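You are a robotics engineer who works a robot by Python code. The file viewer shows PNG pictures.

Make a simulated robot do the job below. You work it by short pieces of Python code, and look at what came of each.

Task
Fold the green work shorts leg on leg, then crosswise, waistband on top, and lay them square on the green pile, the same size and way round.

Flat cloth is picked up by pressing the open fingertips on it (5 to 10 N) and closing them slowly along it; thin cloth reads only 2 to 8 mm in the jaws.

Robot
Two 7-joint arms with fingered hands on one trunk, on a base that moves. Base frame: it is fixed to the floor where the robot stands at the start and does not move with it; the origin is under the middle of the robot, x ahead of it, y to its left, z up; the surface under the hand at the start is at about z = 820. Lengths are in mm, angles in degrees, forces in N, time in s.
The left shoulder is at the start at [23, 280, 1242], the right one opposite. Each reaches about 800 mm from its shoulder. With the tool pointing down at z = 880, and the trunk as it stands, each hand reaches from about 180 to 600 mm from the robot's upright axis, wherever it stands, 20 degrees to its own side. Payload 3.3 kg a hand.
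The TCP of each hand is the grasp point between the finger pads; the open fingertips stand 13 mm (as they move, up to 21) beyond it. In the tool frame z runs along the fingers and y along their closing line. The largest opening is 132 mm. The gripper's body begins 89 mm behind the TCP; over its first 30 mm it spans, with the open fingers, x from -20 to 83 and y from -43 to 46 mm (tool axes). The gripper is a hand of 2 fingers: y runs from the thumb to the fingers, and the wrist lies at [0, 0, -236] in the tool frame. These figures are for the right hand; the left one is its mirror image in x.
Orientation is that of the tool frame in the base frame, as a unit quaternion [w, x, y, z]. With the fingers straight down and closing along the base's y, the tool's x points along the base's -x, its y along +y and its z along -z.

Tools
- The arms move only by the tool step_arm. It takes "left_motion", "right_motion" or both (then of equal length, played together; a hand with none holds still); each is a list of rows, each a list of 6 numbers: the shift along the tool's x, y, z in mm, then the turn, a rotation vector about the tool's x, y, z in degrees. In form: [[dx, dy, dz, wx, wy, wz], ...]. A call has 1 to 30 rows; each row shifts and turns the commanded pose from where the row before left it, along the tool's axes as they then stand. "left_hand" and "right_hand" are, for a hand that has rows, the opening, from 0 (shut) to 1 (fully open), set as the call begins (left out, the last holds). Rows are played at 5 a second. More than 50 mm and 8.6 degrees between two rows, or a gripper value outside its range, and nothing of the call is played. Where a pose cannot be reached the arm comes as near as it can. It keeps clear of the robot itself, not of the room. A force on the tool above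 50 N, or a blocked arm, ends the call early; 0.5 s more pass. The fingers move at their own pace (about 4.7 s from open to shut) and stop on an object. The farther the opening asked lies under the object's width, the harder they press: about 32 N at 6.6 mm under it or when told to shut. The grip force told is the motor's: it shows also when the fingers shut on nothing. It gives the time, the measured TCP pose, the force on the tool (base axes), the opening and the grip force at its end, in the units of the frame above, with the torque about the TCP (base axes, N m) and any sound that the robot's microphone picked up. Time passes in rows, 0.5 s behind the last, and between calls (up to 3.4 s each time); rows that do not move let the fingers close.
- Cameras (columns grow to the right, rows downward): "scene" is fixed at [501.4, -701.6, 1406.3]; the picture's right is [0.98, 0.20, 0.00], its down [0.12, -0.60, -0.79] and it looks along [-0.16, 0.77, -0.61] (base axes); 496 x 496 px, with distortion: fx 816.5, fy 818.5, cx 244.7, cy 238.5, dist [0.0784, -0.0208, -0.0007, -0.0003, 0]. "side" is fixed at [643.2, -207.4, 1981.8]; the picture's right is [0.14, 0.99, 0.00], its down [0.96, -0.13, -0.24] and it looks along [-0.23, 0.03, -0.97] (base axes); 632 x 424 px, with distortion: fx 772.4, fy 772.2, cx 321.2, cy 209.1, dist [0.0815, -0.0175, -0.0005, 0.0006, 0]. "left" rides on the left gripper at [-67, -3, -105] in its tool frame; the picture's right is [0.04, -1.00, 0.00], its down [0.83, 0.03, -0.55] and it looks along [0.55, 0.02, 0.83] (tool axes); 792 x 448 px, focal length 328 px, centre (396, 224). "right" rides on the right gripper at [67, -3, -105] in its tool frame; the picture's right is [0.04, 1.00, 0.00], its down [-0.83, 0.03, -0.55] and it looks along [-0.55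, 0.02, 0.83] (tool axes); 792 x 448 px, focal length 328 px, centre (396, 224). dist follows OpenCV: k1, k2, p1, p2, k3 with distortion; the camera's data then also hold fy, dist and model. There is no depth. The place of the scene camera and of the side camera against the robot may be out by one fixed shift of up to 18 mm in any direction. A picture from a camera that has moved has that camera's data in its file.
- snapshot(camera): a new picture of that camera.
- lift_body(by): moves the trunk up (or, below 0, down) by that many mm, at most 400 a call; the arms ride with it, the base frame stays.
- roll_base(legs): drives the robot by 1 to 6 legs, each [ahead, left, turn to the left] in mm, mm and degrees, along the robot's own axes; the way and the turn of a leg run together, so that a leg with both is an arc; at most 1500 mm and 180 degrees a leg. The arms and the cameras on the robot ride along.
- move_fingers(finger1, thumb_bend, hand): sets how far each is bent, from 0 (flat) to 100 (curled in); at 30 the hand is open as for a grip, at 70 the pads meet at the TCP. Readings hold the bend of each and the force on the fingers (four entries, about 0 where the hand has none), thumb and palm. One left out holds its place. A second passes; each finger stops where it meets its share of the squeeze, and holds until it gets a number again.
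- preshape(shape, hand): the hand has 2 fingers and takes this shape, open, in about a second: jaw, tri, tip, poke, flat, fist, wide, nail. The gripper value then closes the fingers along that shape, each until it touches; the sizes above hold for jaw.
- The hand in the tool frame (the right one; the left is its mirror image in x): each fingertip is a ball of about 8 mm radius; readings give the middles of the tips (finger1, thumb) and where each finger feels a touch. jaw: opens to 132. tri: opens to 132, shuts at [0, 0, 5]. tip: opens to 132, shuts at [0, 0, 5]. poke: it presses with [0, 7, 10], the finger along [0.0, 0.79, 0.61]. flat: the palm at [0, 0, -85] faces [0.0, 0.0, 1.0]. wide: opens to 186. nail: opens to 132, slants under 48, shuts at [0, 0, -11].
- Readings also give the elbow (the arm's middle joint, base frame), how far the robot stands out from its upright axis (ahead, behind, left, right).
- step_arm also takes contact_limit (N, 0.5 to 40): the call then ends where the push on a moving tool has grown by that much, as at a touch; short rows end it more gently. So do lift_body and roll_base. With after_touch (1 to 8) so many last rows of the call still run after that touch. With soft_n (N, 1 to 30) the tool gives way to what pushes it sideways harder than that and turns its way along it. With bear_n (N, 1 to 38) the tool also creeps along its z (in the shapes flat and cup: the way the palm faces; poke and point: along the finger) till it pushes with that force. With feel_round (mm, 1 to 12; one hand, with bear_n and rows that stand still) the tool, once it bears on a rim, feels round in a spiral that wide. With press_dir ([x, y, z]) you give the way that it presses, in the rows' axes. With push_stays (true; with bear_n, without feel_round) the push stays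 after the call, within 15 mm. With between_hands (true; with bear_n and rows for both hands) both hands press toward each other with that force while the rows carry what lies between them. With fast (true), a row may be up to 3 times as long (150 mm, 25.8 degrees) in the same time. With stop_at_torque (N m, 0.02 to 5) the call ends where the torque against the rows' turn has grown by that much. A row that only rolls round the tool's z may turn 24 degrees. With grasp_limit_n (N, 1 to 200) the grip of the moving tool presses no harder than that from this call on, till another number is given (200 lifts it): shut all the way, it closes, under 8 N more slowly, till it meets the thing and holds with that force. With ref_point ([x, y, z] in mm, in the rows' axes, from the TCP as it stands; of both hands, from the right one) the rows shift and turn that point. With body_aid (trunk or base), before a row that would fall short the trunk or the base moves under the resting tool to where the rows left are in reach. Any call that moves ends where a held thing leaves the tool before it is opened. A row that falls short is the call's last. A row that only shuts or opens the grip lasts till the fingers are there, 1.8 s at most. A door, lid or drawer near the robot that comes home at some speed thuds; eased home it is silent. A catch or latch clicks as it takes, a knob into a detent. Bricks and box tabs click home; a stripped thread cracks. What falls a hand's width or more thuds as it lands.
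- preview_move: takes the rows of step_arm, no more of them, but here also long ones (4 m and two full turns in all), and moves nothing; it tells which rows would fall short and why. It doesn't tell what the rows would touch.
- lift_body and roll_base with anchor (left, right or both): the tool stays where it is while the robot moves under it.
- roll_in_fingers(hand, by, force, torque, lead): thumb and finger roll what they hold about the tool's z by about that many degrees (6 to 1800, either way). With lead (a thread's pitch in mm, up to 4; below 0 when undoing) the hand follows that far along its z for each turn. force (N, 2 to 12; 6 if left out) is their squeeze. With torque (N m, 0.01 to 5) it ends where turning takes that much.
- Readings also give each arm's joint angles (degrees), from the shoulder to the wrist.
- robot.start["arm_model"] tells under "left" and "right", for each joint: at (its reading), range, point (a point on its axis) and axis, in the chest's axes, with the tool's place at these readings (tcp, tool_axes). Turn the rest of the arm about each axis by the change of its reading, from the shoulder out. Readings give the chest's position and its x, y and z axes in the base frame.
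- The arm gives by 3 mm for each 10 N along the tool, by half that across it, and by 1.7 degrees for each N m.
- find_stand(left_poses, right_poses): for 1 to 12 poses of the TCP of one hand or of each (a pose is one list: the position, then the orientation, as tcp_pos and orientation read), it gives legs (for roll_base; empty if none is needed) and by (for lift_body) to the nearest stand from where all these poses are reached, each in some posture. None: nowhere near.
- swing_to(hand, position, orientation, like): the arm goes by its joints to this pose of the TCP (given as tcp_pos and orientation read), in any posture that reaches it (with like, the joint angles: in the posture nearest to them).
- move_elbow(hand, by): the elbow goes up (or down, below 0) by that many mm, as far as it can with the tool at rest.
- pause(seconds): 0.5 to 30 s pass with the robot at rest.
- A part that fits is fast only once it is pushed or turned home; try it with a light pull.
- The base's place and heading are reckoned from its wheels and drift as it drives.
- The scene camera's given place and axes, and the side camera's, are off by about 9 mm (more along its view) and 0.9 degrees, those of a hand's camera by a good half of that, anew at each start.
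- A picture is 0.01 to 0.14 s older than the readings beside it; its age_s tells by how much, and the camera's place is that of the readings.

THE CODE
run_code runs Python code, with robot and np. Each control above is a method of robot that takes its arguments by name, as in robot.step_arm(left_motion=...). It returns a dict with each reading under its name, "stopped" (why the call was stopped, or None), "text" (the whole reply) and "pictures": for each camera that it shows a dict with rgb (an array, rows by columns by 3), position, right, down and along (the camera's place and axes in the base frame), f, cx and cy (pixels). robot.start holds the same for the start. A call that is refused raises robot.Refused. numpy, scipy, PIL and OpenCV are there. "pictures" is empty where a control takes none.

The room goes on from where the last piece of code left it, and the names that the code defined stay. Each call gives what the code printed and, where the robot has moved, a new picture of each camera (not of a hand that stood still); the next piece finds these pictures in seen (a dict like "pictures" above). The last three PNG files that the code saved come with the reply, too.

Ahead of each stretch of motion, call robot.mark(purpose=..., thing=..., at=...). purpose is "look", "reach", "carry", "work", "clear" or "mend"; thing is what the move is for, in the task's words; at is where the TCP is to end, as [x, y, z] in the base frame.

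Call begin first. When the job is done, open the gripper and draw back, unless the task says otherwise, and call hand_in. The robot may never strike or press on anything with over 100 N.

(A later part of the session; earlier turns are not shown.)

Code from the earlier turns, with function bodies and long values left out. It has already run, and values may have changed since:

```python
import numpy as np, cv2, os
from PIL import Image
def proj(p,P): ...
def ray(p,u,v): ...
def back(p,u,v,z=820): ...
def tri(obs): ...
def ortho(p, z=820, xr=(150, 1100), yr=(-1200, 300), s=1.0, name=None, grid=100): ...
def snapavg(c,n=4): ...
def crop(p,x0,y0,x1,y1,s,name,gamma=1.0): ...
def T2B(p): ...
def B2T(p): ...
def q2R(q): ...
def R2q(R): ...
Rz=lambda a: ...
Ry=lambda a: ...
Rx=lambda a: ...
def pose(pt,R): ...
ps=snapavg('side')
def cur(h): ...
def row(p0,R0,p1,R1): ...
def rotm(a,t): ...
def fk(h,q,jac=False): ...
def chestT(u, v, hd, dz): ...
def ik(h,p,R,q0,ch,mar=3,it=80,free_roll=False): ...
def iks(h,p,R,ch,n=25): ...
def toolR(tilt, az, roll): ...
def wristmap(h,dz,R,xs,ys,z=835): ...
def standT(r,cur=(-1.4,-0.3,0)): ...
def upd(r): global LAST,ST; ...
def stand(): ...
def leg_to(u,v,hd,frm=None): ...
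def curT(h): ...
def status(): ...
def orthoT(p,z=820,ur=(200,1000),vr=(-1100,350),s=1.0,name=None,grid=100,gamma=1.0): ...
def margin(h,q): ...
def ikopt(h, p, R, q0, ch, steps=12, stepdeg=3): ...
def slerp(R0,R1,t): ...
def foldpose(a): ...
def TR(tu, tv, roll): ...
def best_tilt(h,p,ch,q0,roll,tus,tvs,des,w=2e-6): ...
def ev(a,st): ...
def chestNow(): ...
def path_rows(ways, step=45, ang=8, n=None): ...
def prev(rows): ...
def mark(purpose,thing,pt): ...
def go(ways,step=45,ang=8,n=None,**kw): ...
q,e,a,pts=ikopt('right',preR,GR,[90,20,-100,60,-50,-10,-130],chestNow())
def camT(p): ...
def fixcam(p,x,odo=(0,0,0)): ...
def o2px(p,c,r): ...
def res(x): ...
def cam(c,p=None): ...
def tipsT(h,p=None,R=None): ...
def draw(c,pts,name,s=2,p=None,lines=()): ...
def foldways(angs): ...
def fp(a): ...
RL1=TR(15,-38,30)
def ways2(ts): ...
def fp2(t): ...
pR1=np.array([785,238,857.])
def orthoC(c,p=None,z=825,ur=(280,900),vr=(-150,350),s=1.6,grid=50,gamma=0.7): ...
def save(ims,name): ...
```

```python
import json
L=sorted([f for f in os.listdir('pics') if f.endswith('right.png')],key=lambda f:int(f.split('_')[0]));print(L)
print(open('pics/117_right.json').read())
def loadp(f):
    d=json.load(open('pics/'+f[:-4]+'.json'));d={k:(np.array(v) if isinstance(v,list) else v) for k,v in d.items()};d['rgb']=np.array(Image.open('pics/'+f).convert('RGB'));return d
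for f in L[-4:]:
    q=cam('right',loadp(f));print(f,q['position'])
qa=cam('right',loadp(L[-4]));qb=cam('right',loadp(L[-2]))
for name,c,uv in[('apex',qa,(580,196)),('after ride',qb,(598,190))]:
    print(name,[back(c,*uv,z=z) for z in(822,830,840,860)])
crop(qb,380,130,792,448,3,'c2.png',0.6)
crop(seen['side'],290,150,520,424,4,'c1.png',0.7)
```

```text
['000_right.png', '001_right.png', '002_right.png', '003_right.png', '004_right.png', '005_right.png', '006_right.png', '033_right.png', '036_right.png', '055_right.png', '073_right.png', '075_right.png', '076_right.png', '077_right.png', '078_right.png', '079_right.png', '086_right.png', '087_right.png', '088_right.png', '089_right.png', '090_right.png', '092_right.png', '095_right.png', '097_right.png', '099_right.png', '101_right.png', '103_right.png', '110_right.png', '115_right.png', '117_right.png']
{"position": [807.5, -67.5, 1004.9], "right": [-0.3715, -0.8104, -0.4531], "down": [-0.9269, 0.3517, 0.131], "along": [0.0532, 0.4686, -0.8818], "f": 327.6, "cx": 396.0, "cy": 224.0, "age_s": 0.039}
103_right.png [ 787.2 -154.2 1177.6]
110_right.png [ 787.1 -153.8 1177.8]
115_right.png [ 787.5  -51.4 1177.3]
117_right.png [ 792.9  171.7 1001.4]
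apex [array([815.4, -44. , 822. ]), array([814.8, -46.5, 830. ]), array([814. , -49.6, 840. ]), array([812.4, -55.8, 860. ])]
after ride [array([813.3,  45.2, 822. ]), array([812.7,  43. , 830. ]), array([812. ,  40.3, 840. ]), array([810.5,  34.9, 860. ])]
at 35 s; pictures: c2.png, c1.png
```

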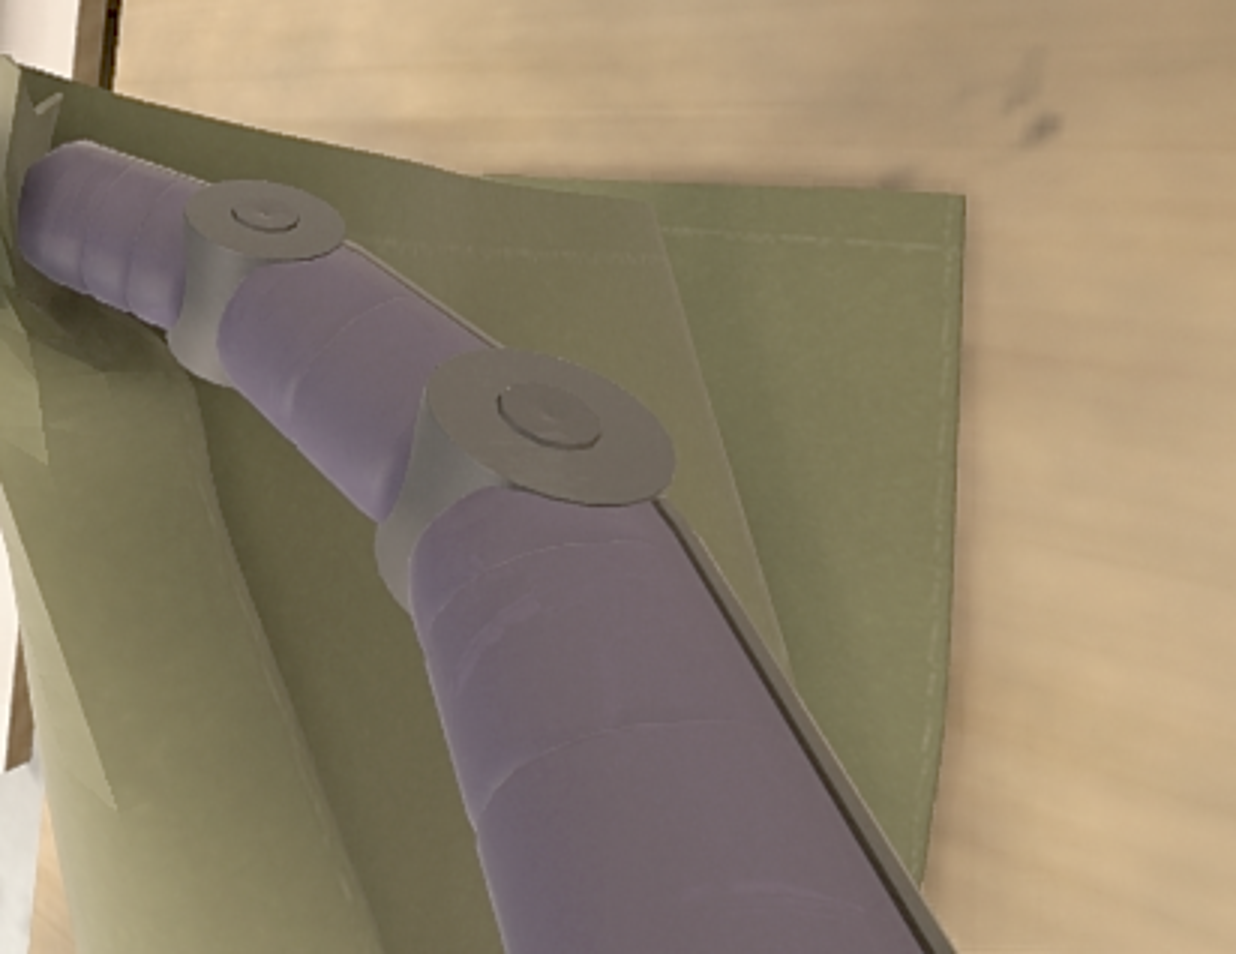

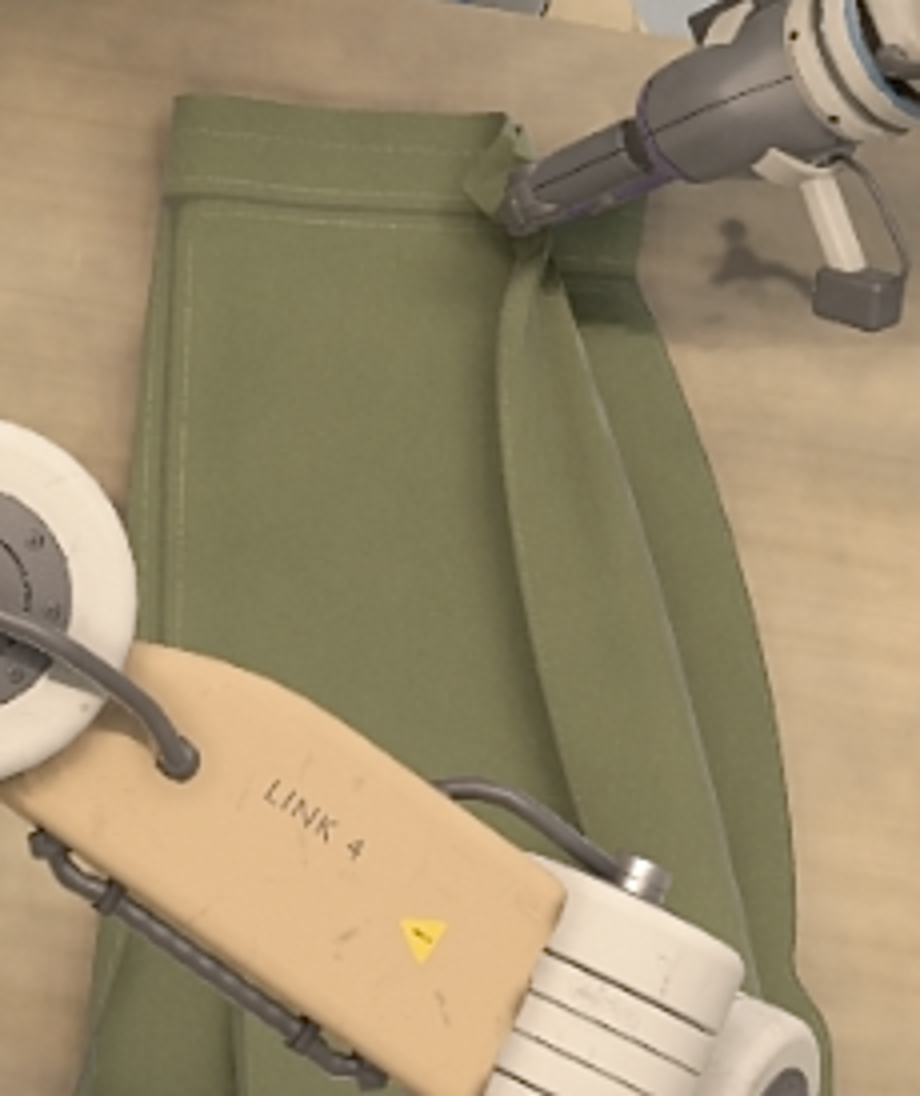

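```python
pLa,RLa=curT('left');pRa,RRa=curT('right')
pLt=np.array([367,-32,972.]);pRt=np.array([780,-38,1098.]);RLt=TR(6,-42,5);RRt=TR(28,50,180)
def lin(pa,Ra,pb,Rb,t,bow=0):
    d=pb-pa;n=np.array([0,abs(d[2]),abs(d[1])]);n/=np.linalg.norm(n)
    return pa+d*t+n*bow*np.sin(np.pi*t),slerp(Ra,Rb,t)
ts=np.linspace(0,1,15)[1:]
W={'left':[lin(pLa,RLa,pLt,RLt,t,6) for t in ts],'right':[lin(pRa,RRa,pRt,RRt,t,14) for t in ts]}
r=prev(path_rows(W))
if 'every row' in r['text']:
    mark('mend','green work shorts, raise the right leg to lay it again',pRt)
    r=go(W);status()
```

```text
rows 14 | every row is in reach
left fingertips at the last pose, as now bent (base frame): [[345.0, -124.0, 956.0], [343.0, -135.0, 969.0]]
right fingertips at the last pose, as now bent (base frame): [[739.0, -261.0, 1095.0], [742.0, -250.0, 1108.0]]
t 39.9 stopped None stand [136.9 -36.7  41. ] chest z 1240.6
left [367.9 -32.  972. ] z-axis [ 10. -67. -74.] y-axis [ -9.  73. -68.] F [1.0, -0.3, -0.2] w 9.2 g 32.0 q [87.1, -4.3, -95.9, 102.8, -44.3, 6.3, -106.0]
right [ 780.8  -39.7 1097.8] z-axis [ 47.  68. -56.] y-axis [  0. -64. -77.] F [-1.1, -0.6, -0.7] w 3.9 g 14.6 q [89.2, 88.6, -78.9, 119.1, -44.4, -10.8, -98.9]
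at 40 s; pictures: scene, right, left, side
```

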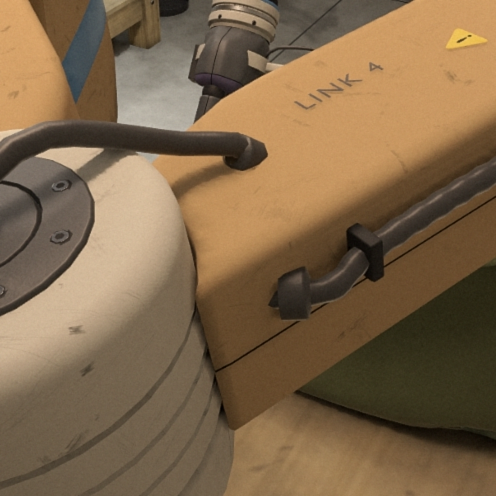

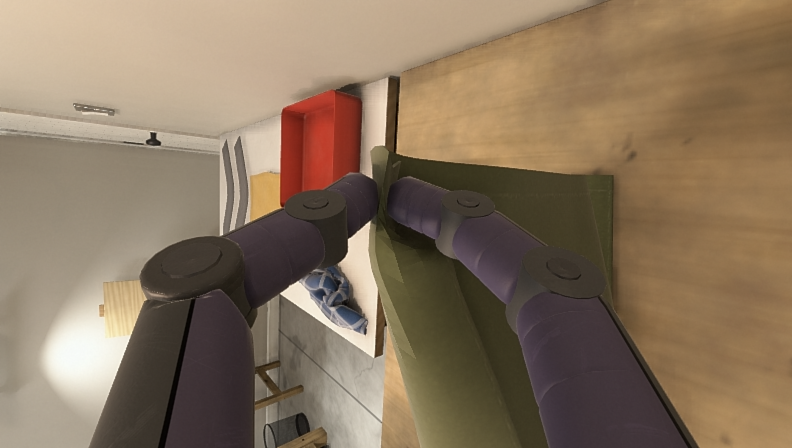

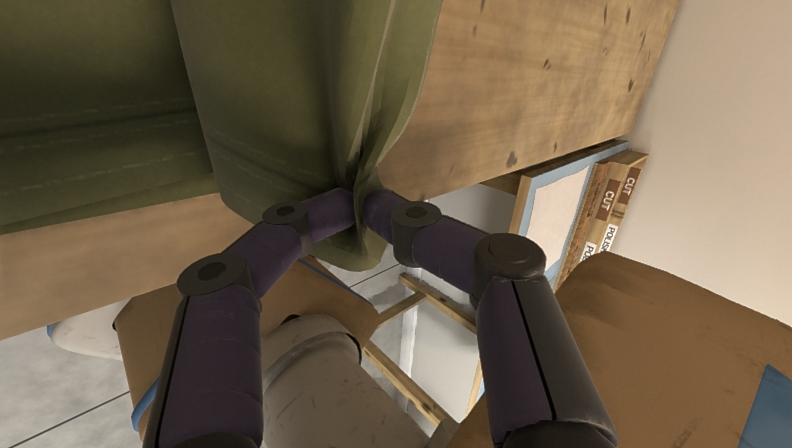

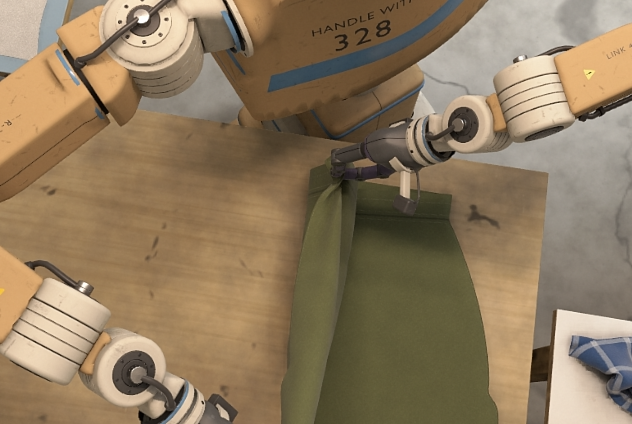

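```python
q=snapavg('right');crop(q,500,140,680,340,6,'c1.png',0.55)
c=cam('right',q)
print([back(c,613.5,176,z) for z in(824,835,845)],[back(c,586,175,z) for z in(824,835,845)])
```

```text
[array([810.6, -28.4, 824. ]), array([810. , -31.5, 835. ]), array([809.4, -34.3, 845. ])] [array([811.8,  -4.8, 824. ]), array([811.1,  -8.6, 835. ]), array([810.5, -12.1, 845. ])]
at 42 s; pictures: c1.png
```

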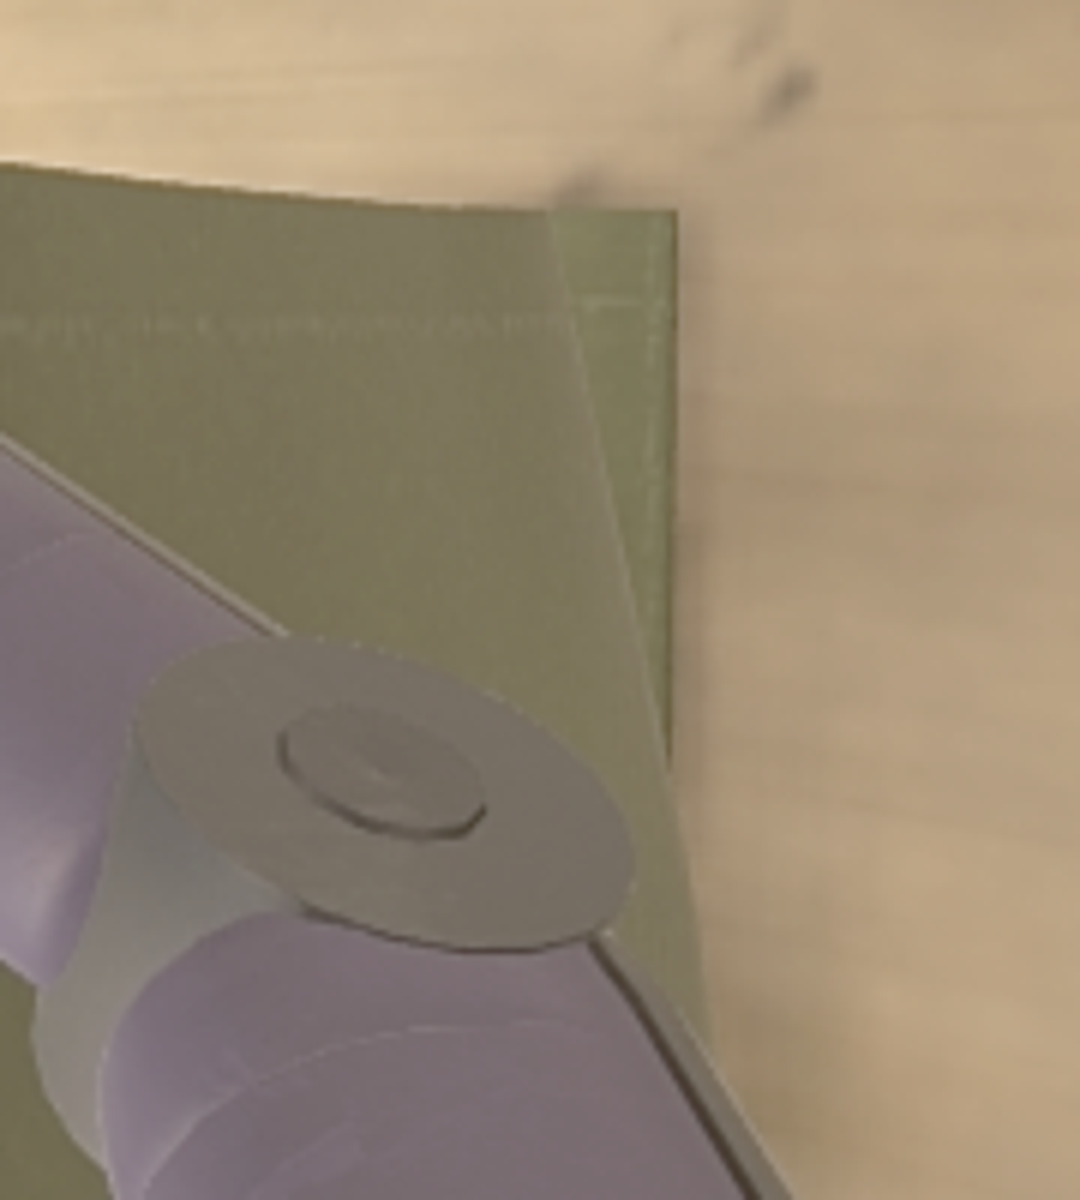

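```python
pLa,RLa=curT('left');pRa,RRa=curT('right')
pL1=np.array([371,90,858.]);pR1=np.array([785,208,858.]);RR1=TR(25,15,168)
A_L=np.array([368,-27,957.]);A_R=np.array([780,-36,1062.])
ts=np.linspace(0,1,17)[1:]
W={'left':[(np.array([368,-32,968.]),RLa),(np.array([368,-31,963.]),RLa),(A_L,RLa)]+[lin(A_L,RLa,pL1,RL1,t,6) for t in ts],
   'right':[(np.array([780,-45,1088.]),RRa),(np.array([780,-44,1076.]),RRa),(A_R,RRa)]+[lin(A_R,RRa,pR1,RR1,t,9) for t in ts]}
r=prev(path_rows(W))
if 'every row' in r['text']:
    mark('work','green work shorts, lay the right leg on the left',pR1)
    r=go(W);status()
    save([orthoC('side'),orthoC('right')],'o1.png');crop(seen['scene'],150,180,496,440,4,'c1.png',0.7)
```

```text
rows 19 | every row is in reach
left fingertips at the last pose, as now bent (base frame): [[375.0, -8.0, 843.0], [380.0, -19.0, 856.0]]
right fingertips at the last pose, as now bent (base frame): [[812.0, -26.0, 855.0], [820.0, -12.0, 860.0]]
t 48.5 stopped None stand [136.9 -36.7  41. ] chest z 1240.6
left [370.5  90.4 858.4] z-axis [ 26. -59. -76.] y-axis [-48.  61. -64.] F [1.3, 0.1, -0.1] w 9.0 g 32.2 q [74.4, 13.9, -104.6, 101.3, -37.4, -2.2, -106.8]
right [784.7 208.5 858.7] z-axis [ 42.  23. -88.] y-axis [-19. -92. -33.] F [-1.0, -0.6, 0.1] w 3.4 g 14.3 q [71.4, 3.9, -56.1, 20.3, -43.7, -40.3, -139.5]
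at 49 s; pictures: scene, right, left, side, o1.png, c1.png
```

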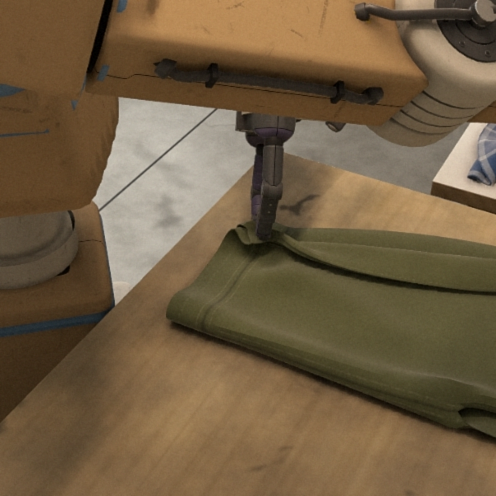

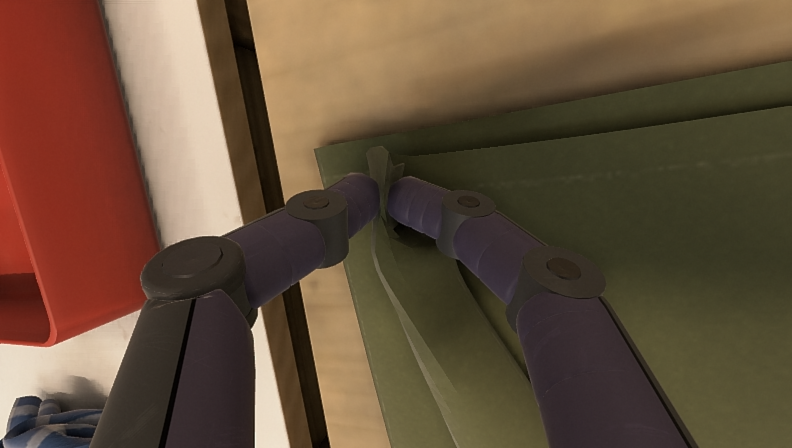

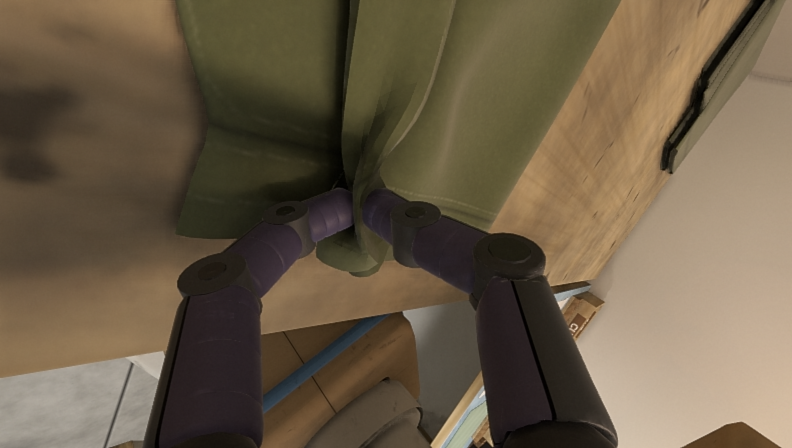

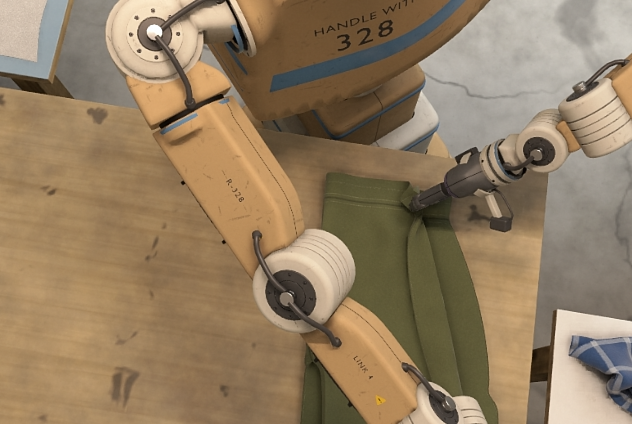

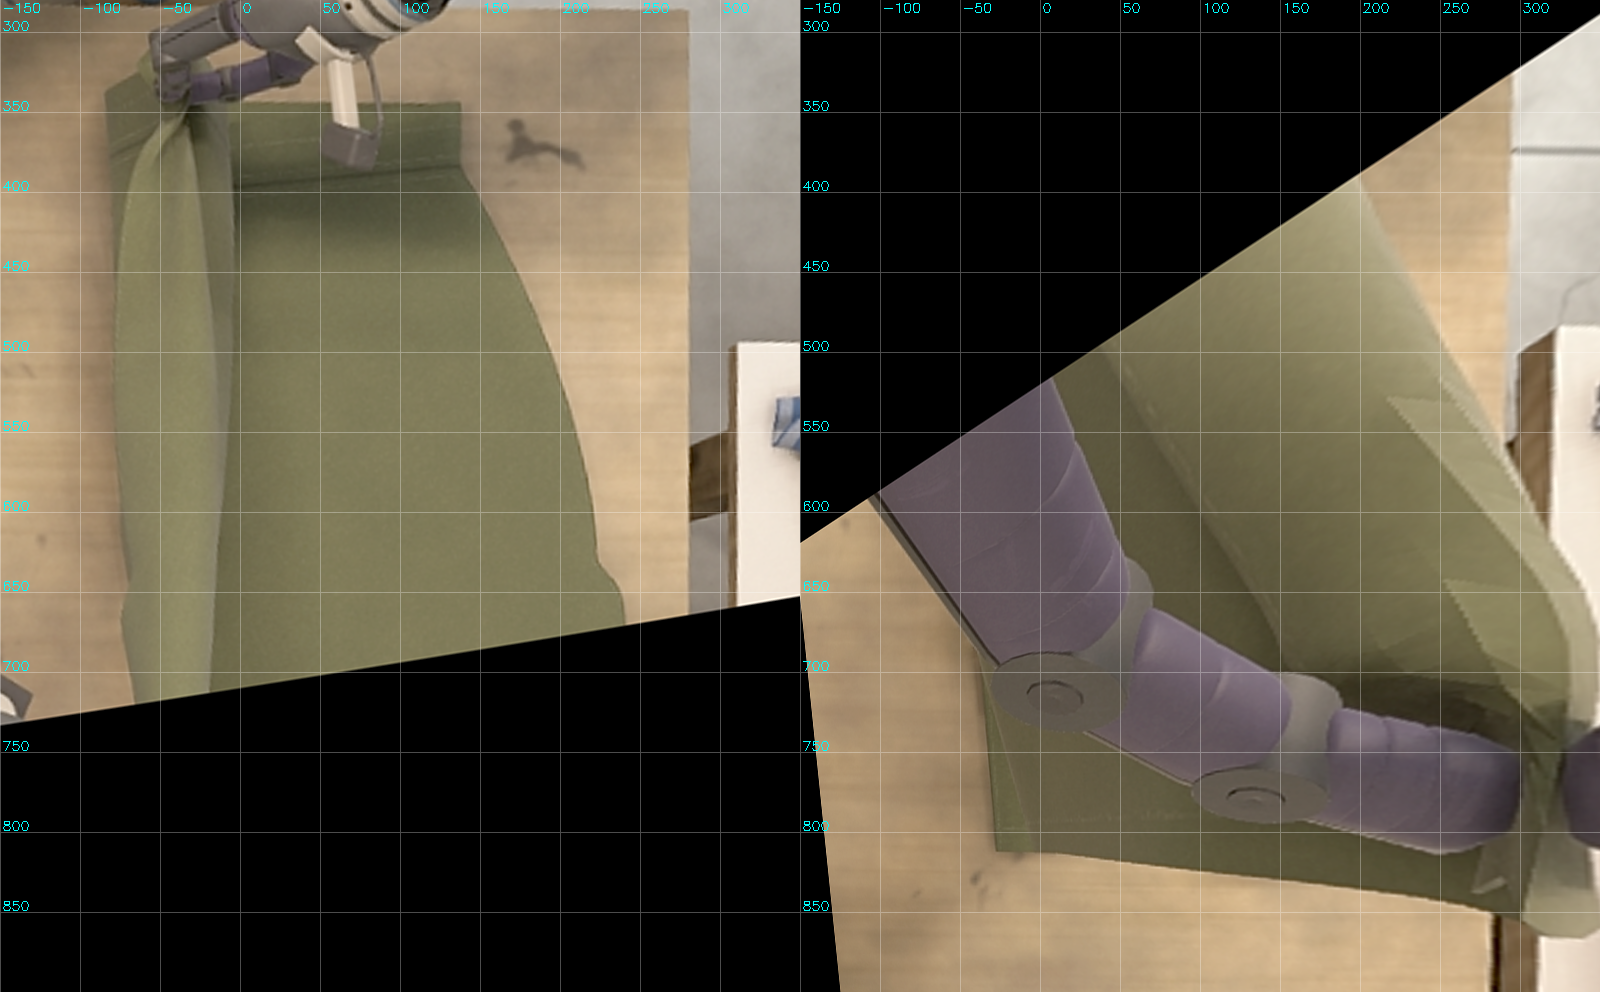

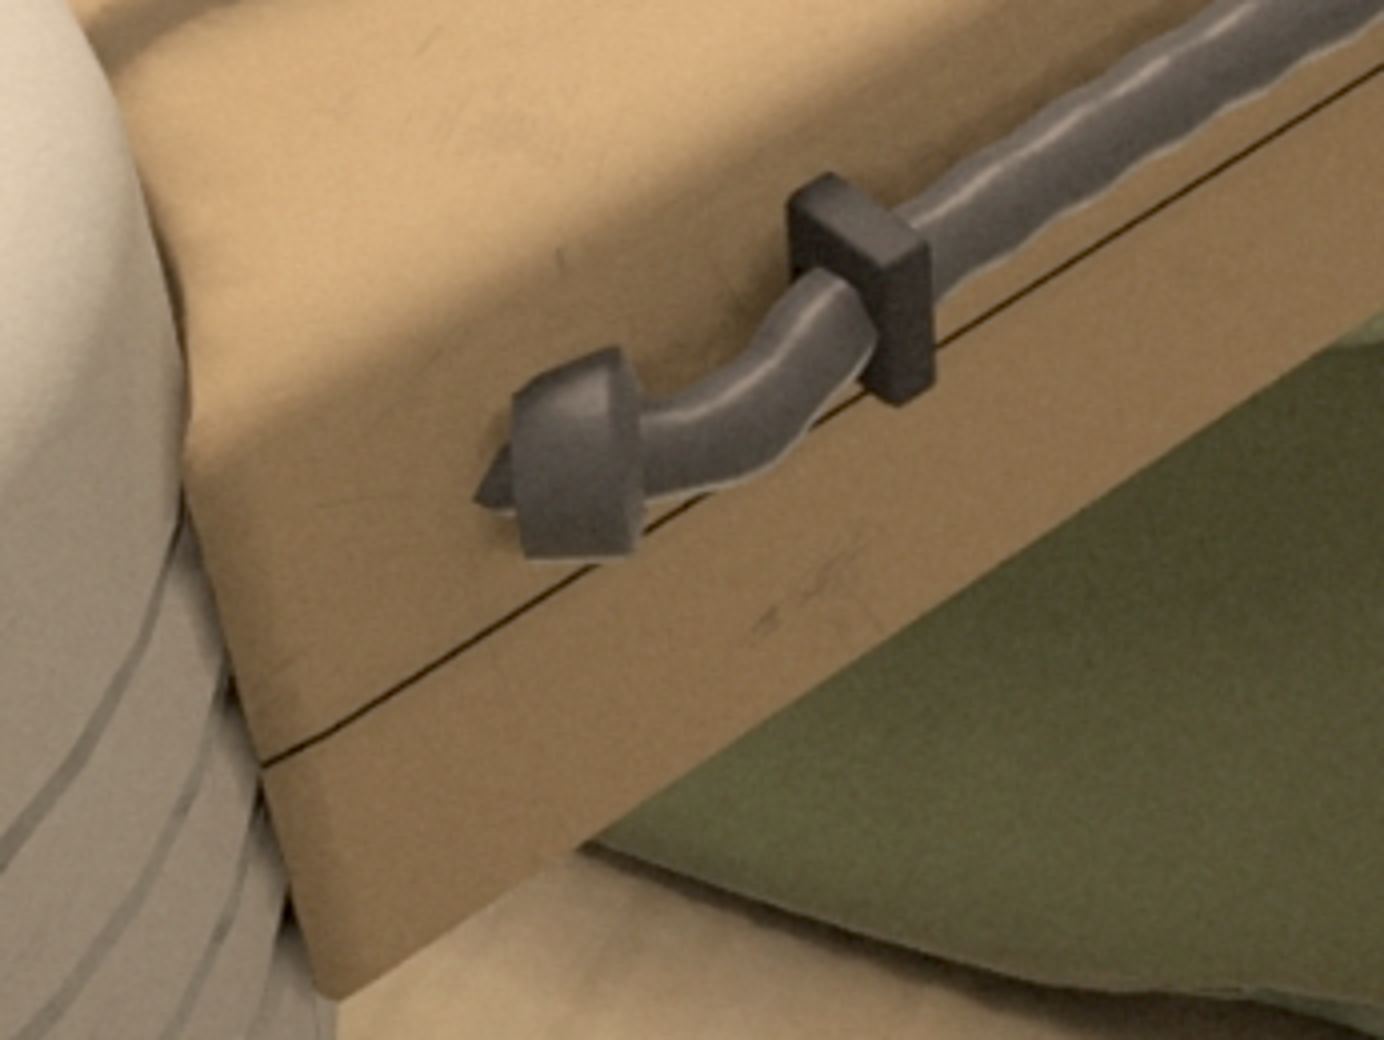

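```python
save([orthoC('side'),orthoC('right')],'o1.png');crop(seen['scene'],150,180,496,440,4,'c1.png',0.7)
save([orthoC('left',ur=(280,600),s=2.4)],'o2.png')
```

```text
at 49 s; pictures: o1.png, c1.png, o2.png
```

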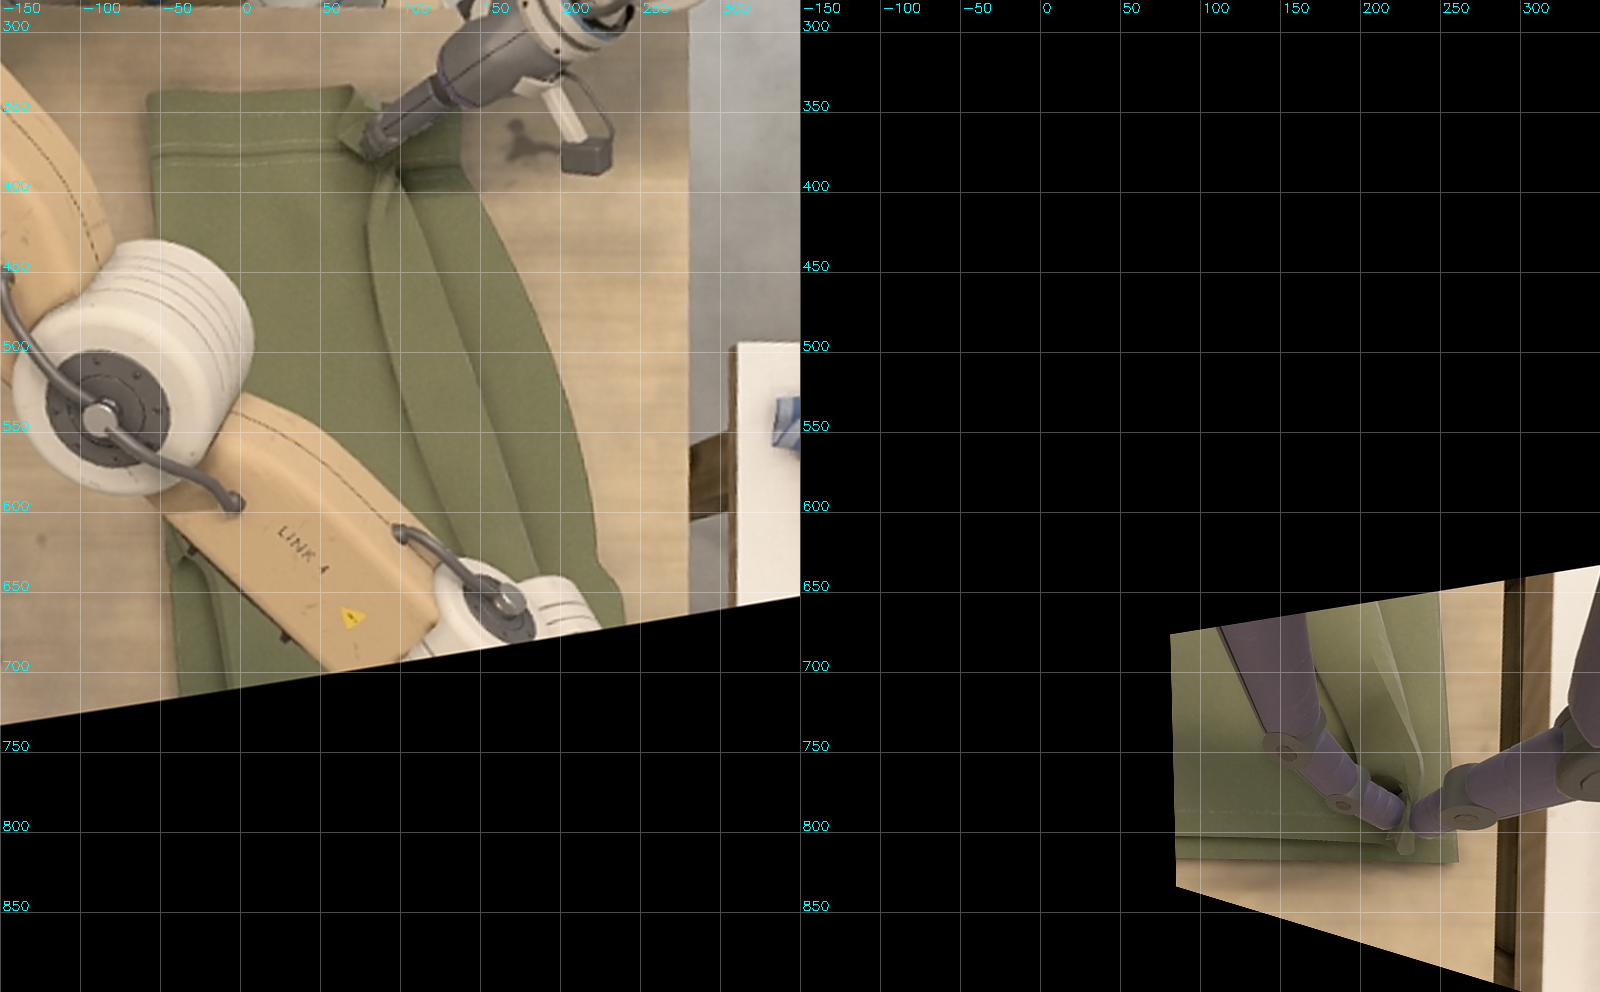

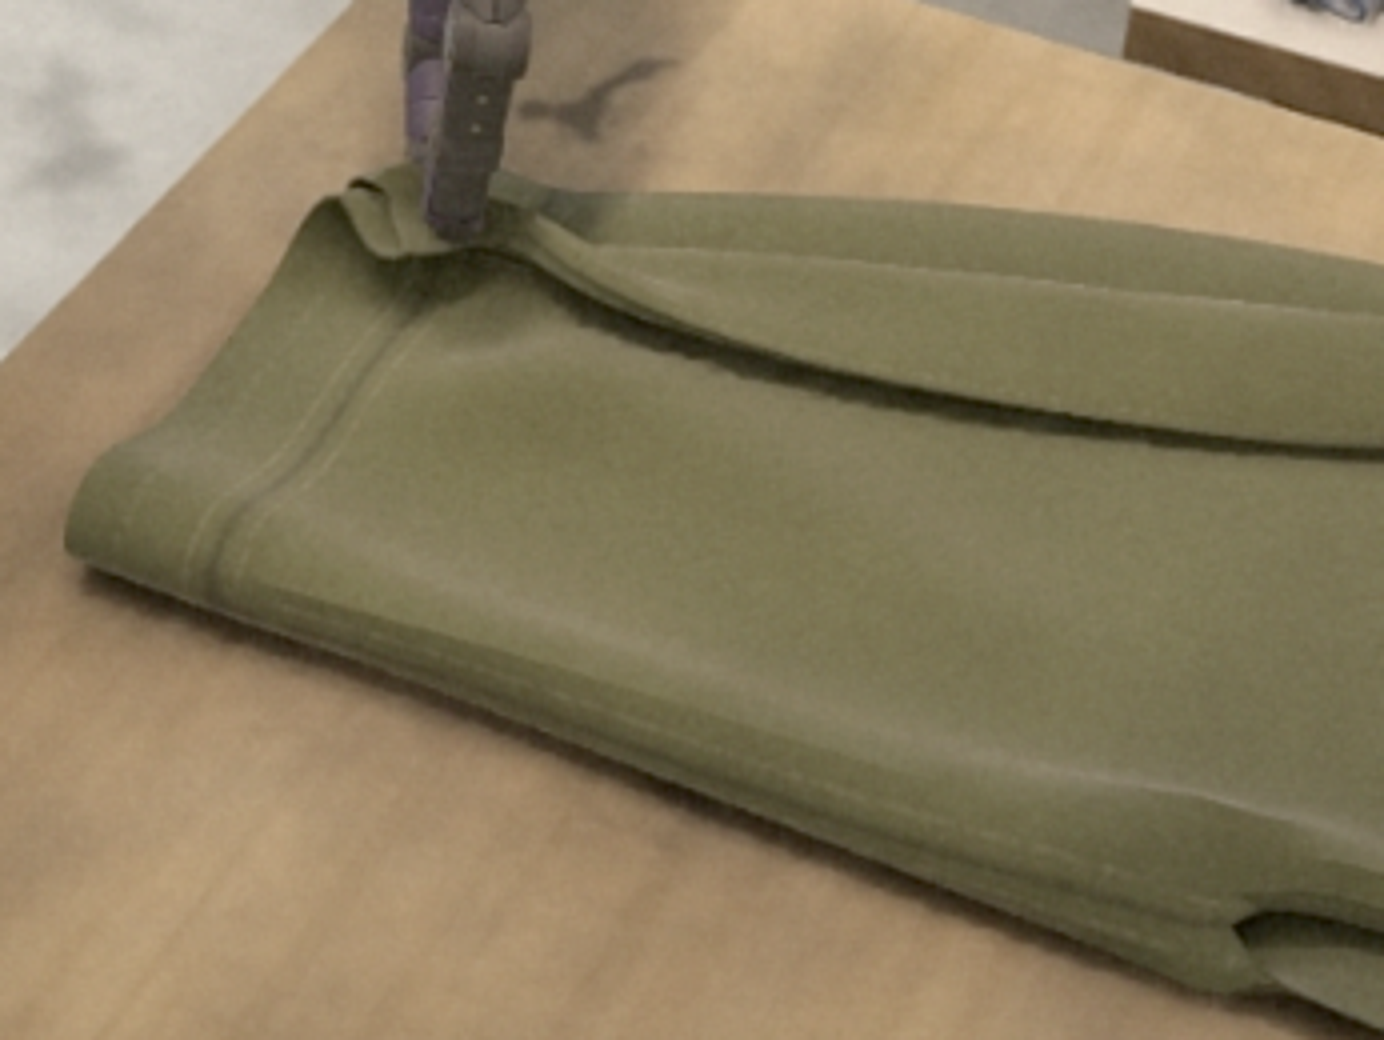

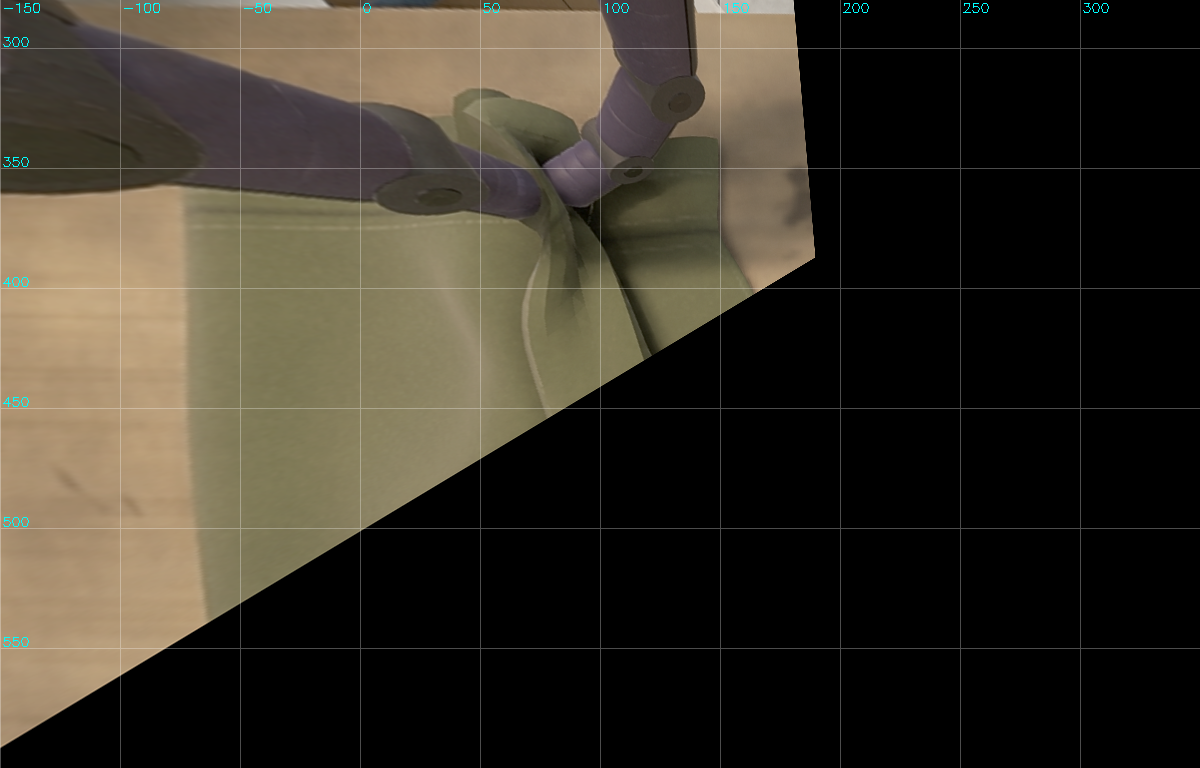

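```python
pLa,RLa=curT('left');pRa,RRa=curT('right')
mark('work','green work shorts, lay the right leg on the left',(789,207,860))
r=go({'left':[((374,102,858),RLa)],'right':[((789,207,860),RRa)]},n=2)
pLa,RLa=curT('left');pRa,RRa=curT('right')
mark('clear','green work shorts, let go of the right leg',(775,215,930))
W={'left':[(pLa,RLa),(pLa+[0,12,8],RLa),(pLa+[-5,45,70],RLa)],'right':[(pRa,RRa),(pRa+[-3,3,10],RRa),(pRa+[-15,5,75],RRa)]}
r=go(W,n=[4,3,5],left_hand=0.45,right_hand=0.45);status()
P=r['pictures']
save([orthoC('side',P['side']),orthoC('right',P['right'])],'o1.png')
```

```text
t 53.9 stopped None stand [137.  -36.8  41. ] chest z 1240.6
left [369.2 147.2 928. ] z-axis [ 26. -59. -76.] y-axis [-48.  61. -63.] F [0.1, 0.3, -0.2] w 59.9 g 0.1 q [84.2, 22.9, -99.5, 107.0, -43.4, 7.5, -103.0]
right [773.3 212.3 934.5] z-axis [ 42.  23. -88.] y-axis [-19. -92. -33.] F [0.3, -0.3, 0.4] w 59.6 g 0.1 q [76.8, 8.0, -53.5, 34.2, -61.9, -48.3, -124.2]
Traceback (most recent call last):
  File "code36", line 10, in <module>
    save([orthoC('side',P['side']),orthoC('right',P['right'])],'o1.png')
                        ~^^^^^^^^
KeyError: 'side'
at 54 s; pictures: scene, right, left, side
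```

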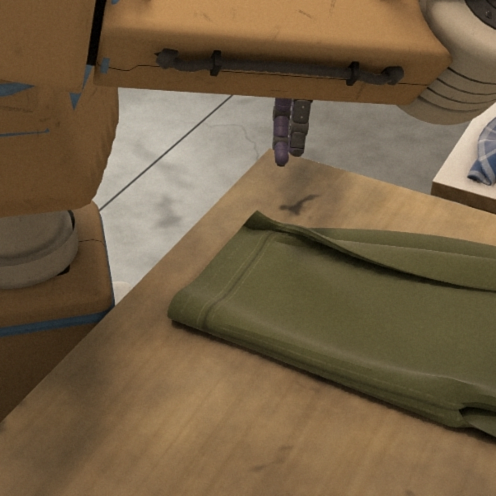

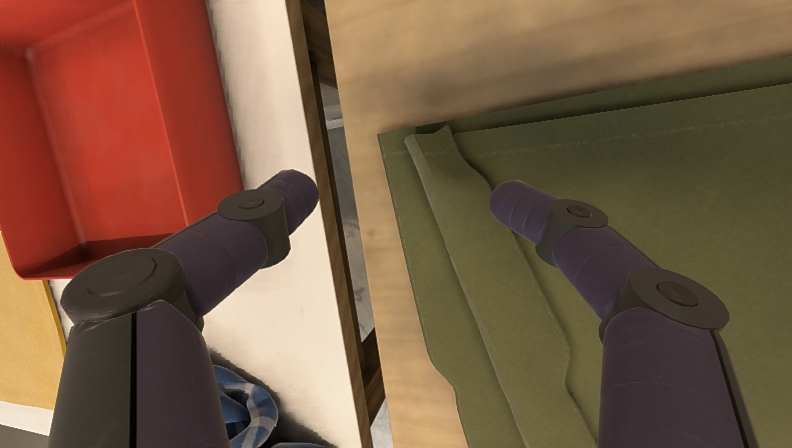

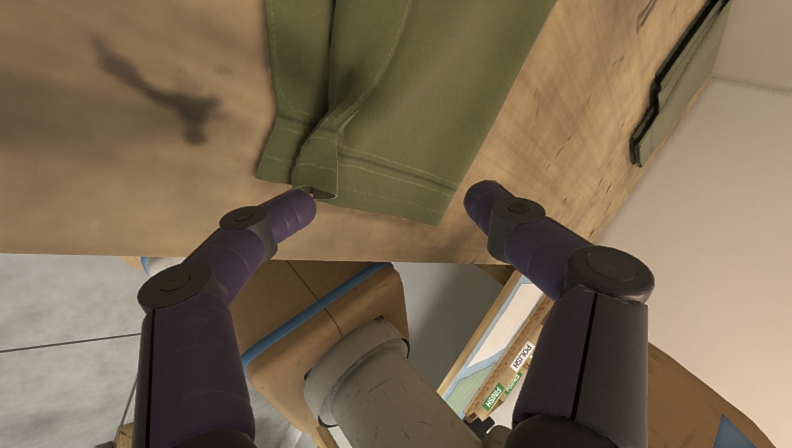

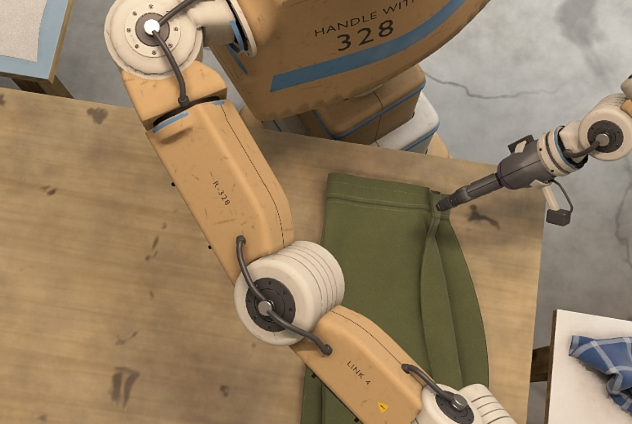

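```python
qs=snapavg('side');qr=snapavg('right');ql=snapavg('left');qc=snapavg('scene')
save([orthoC('side',qs,z=830,vr=(-100,320),s=1.8),orthoC('right',qr,z=830,vr=(-100,320),s=1.8)],'o1.png');crop(qc,150,180,496,440,4,'c1.png',0.7)
crop(ql,220,0,500,240,4,'c2.png',0.6)
```

```text
at 54 s; pictures: o1.png, c1.png, c2.png
```

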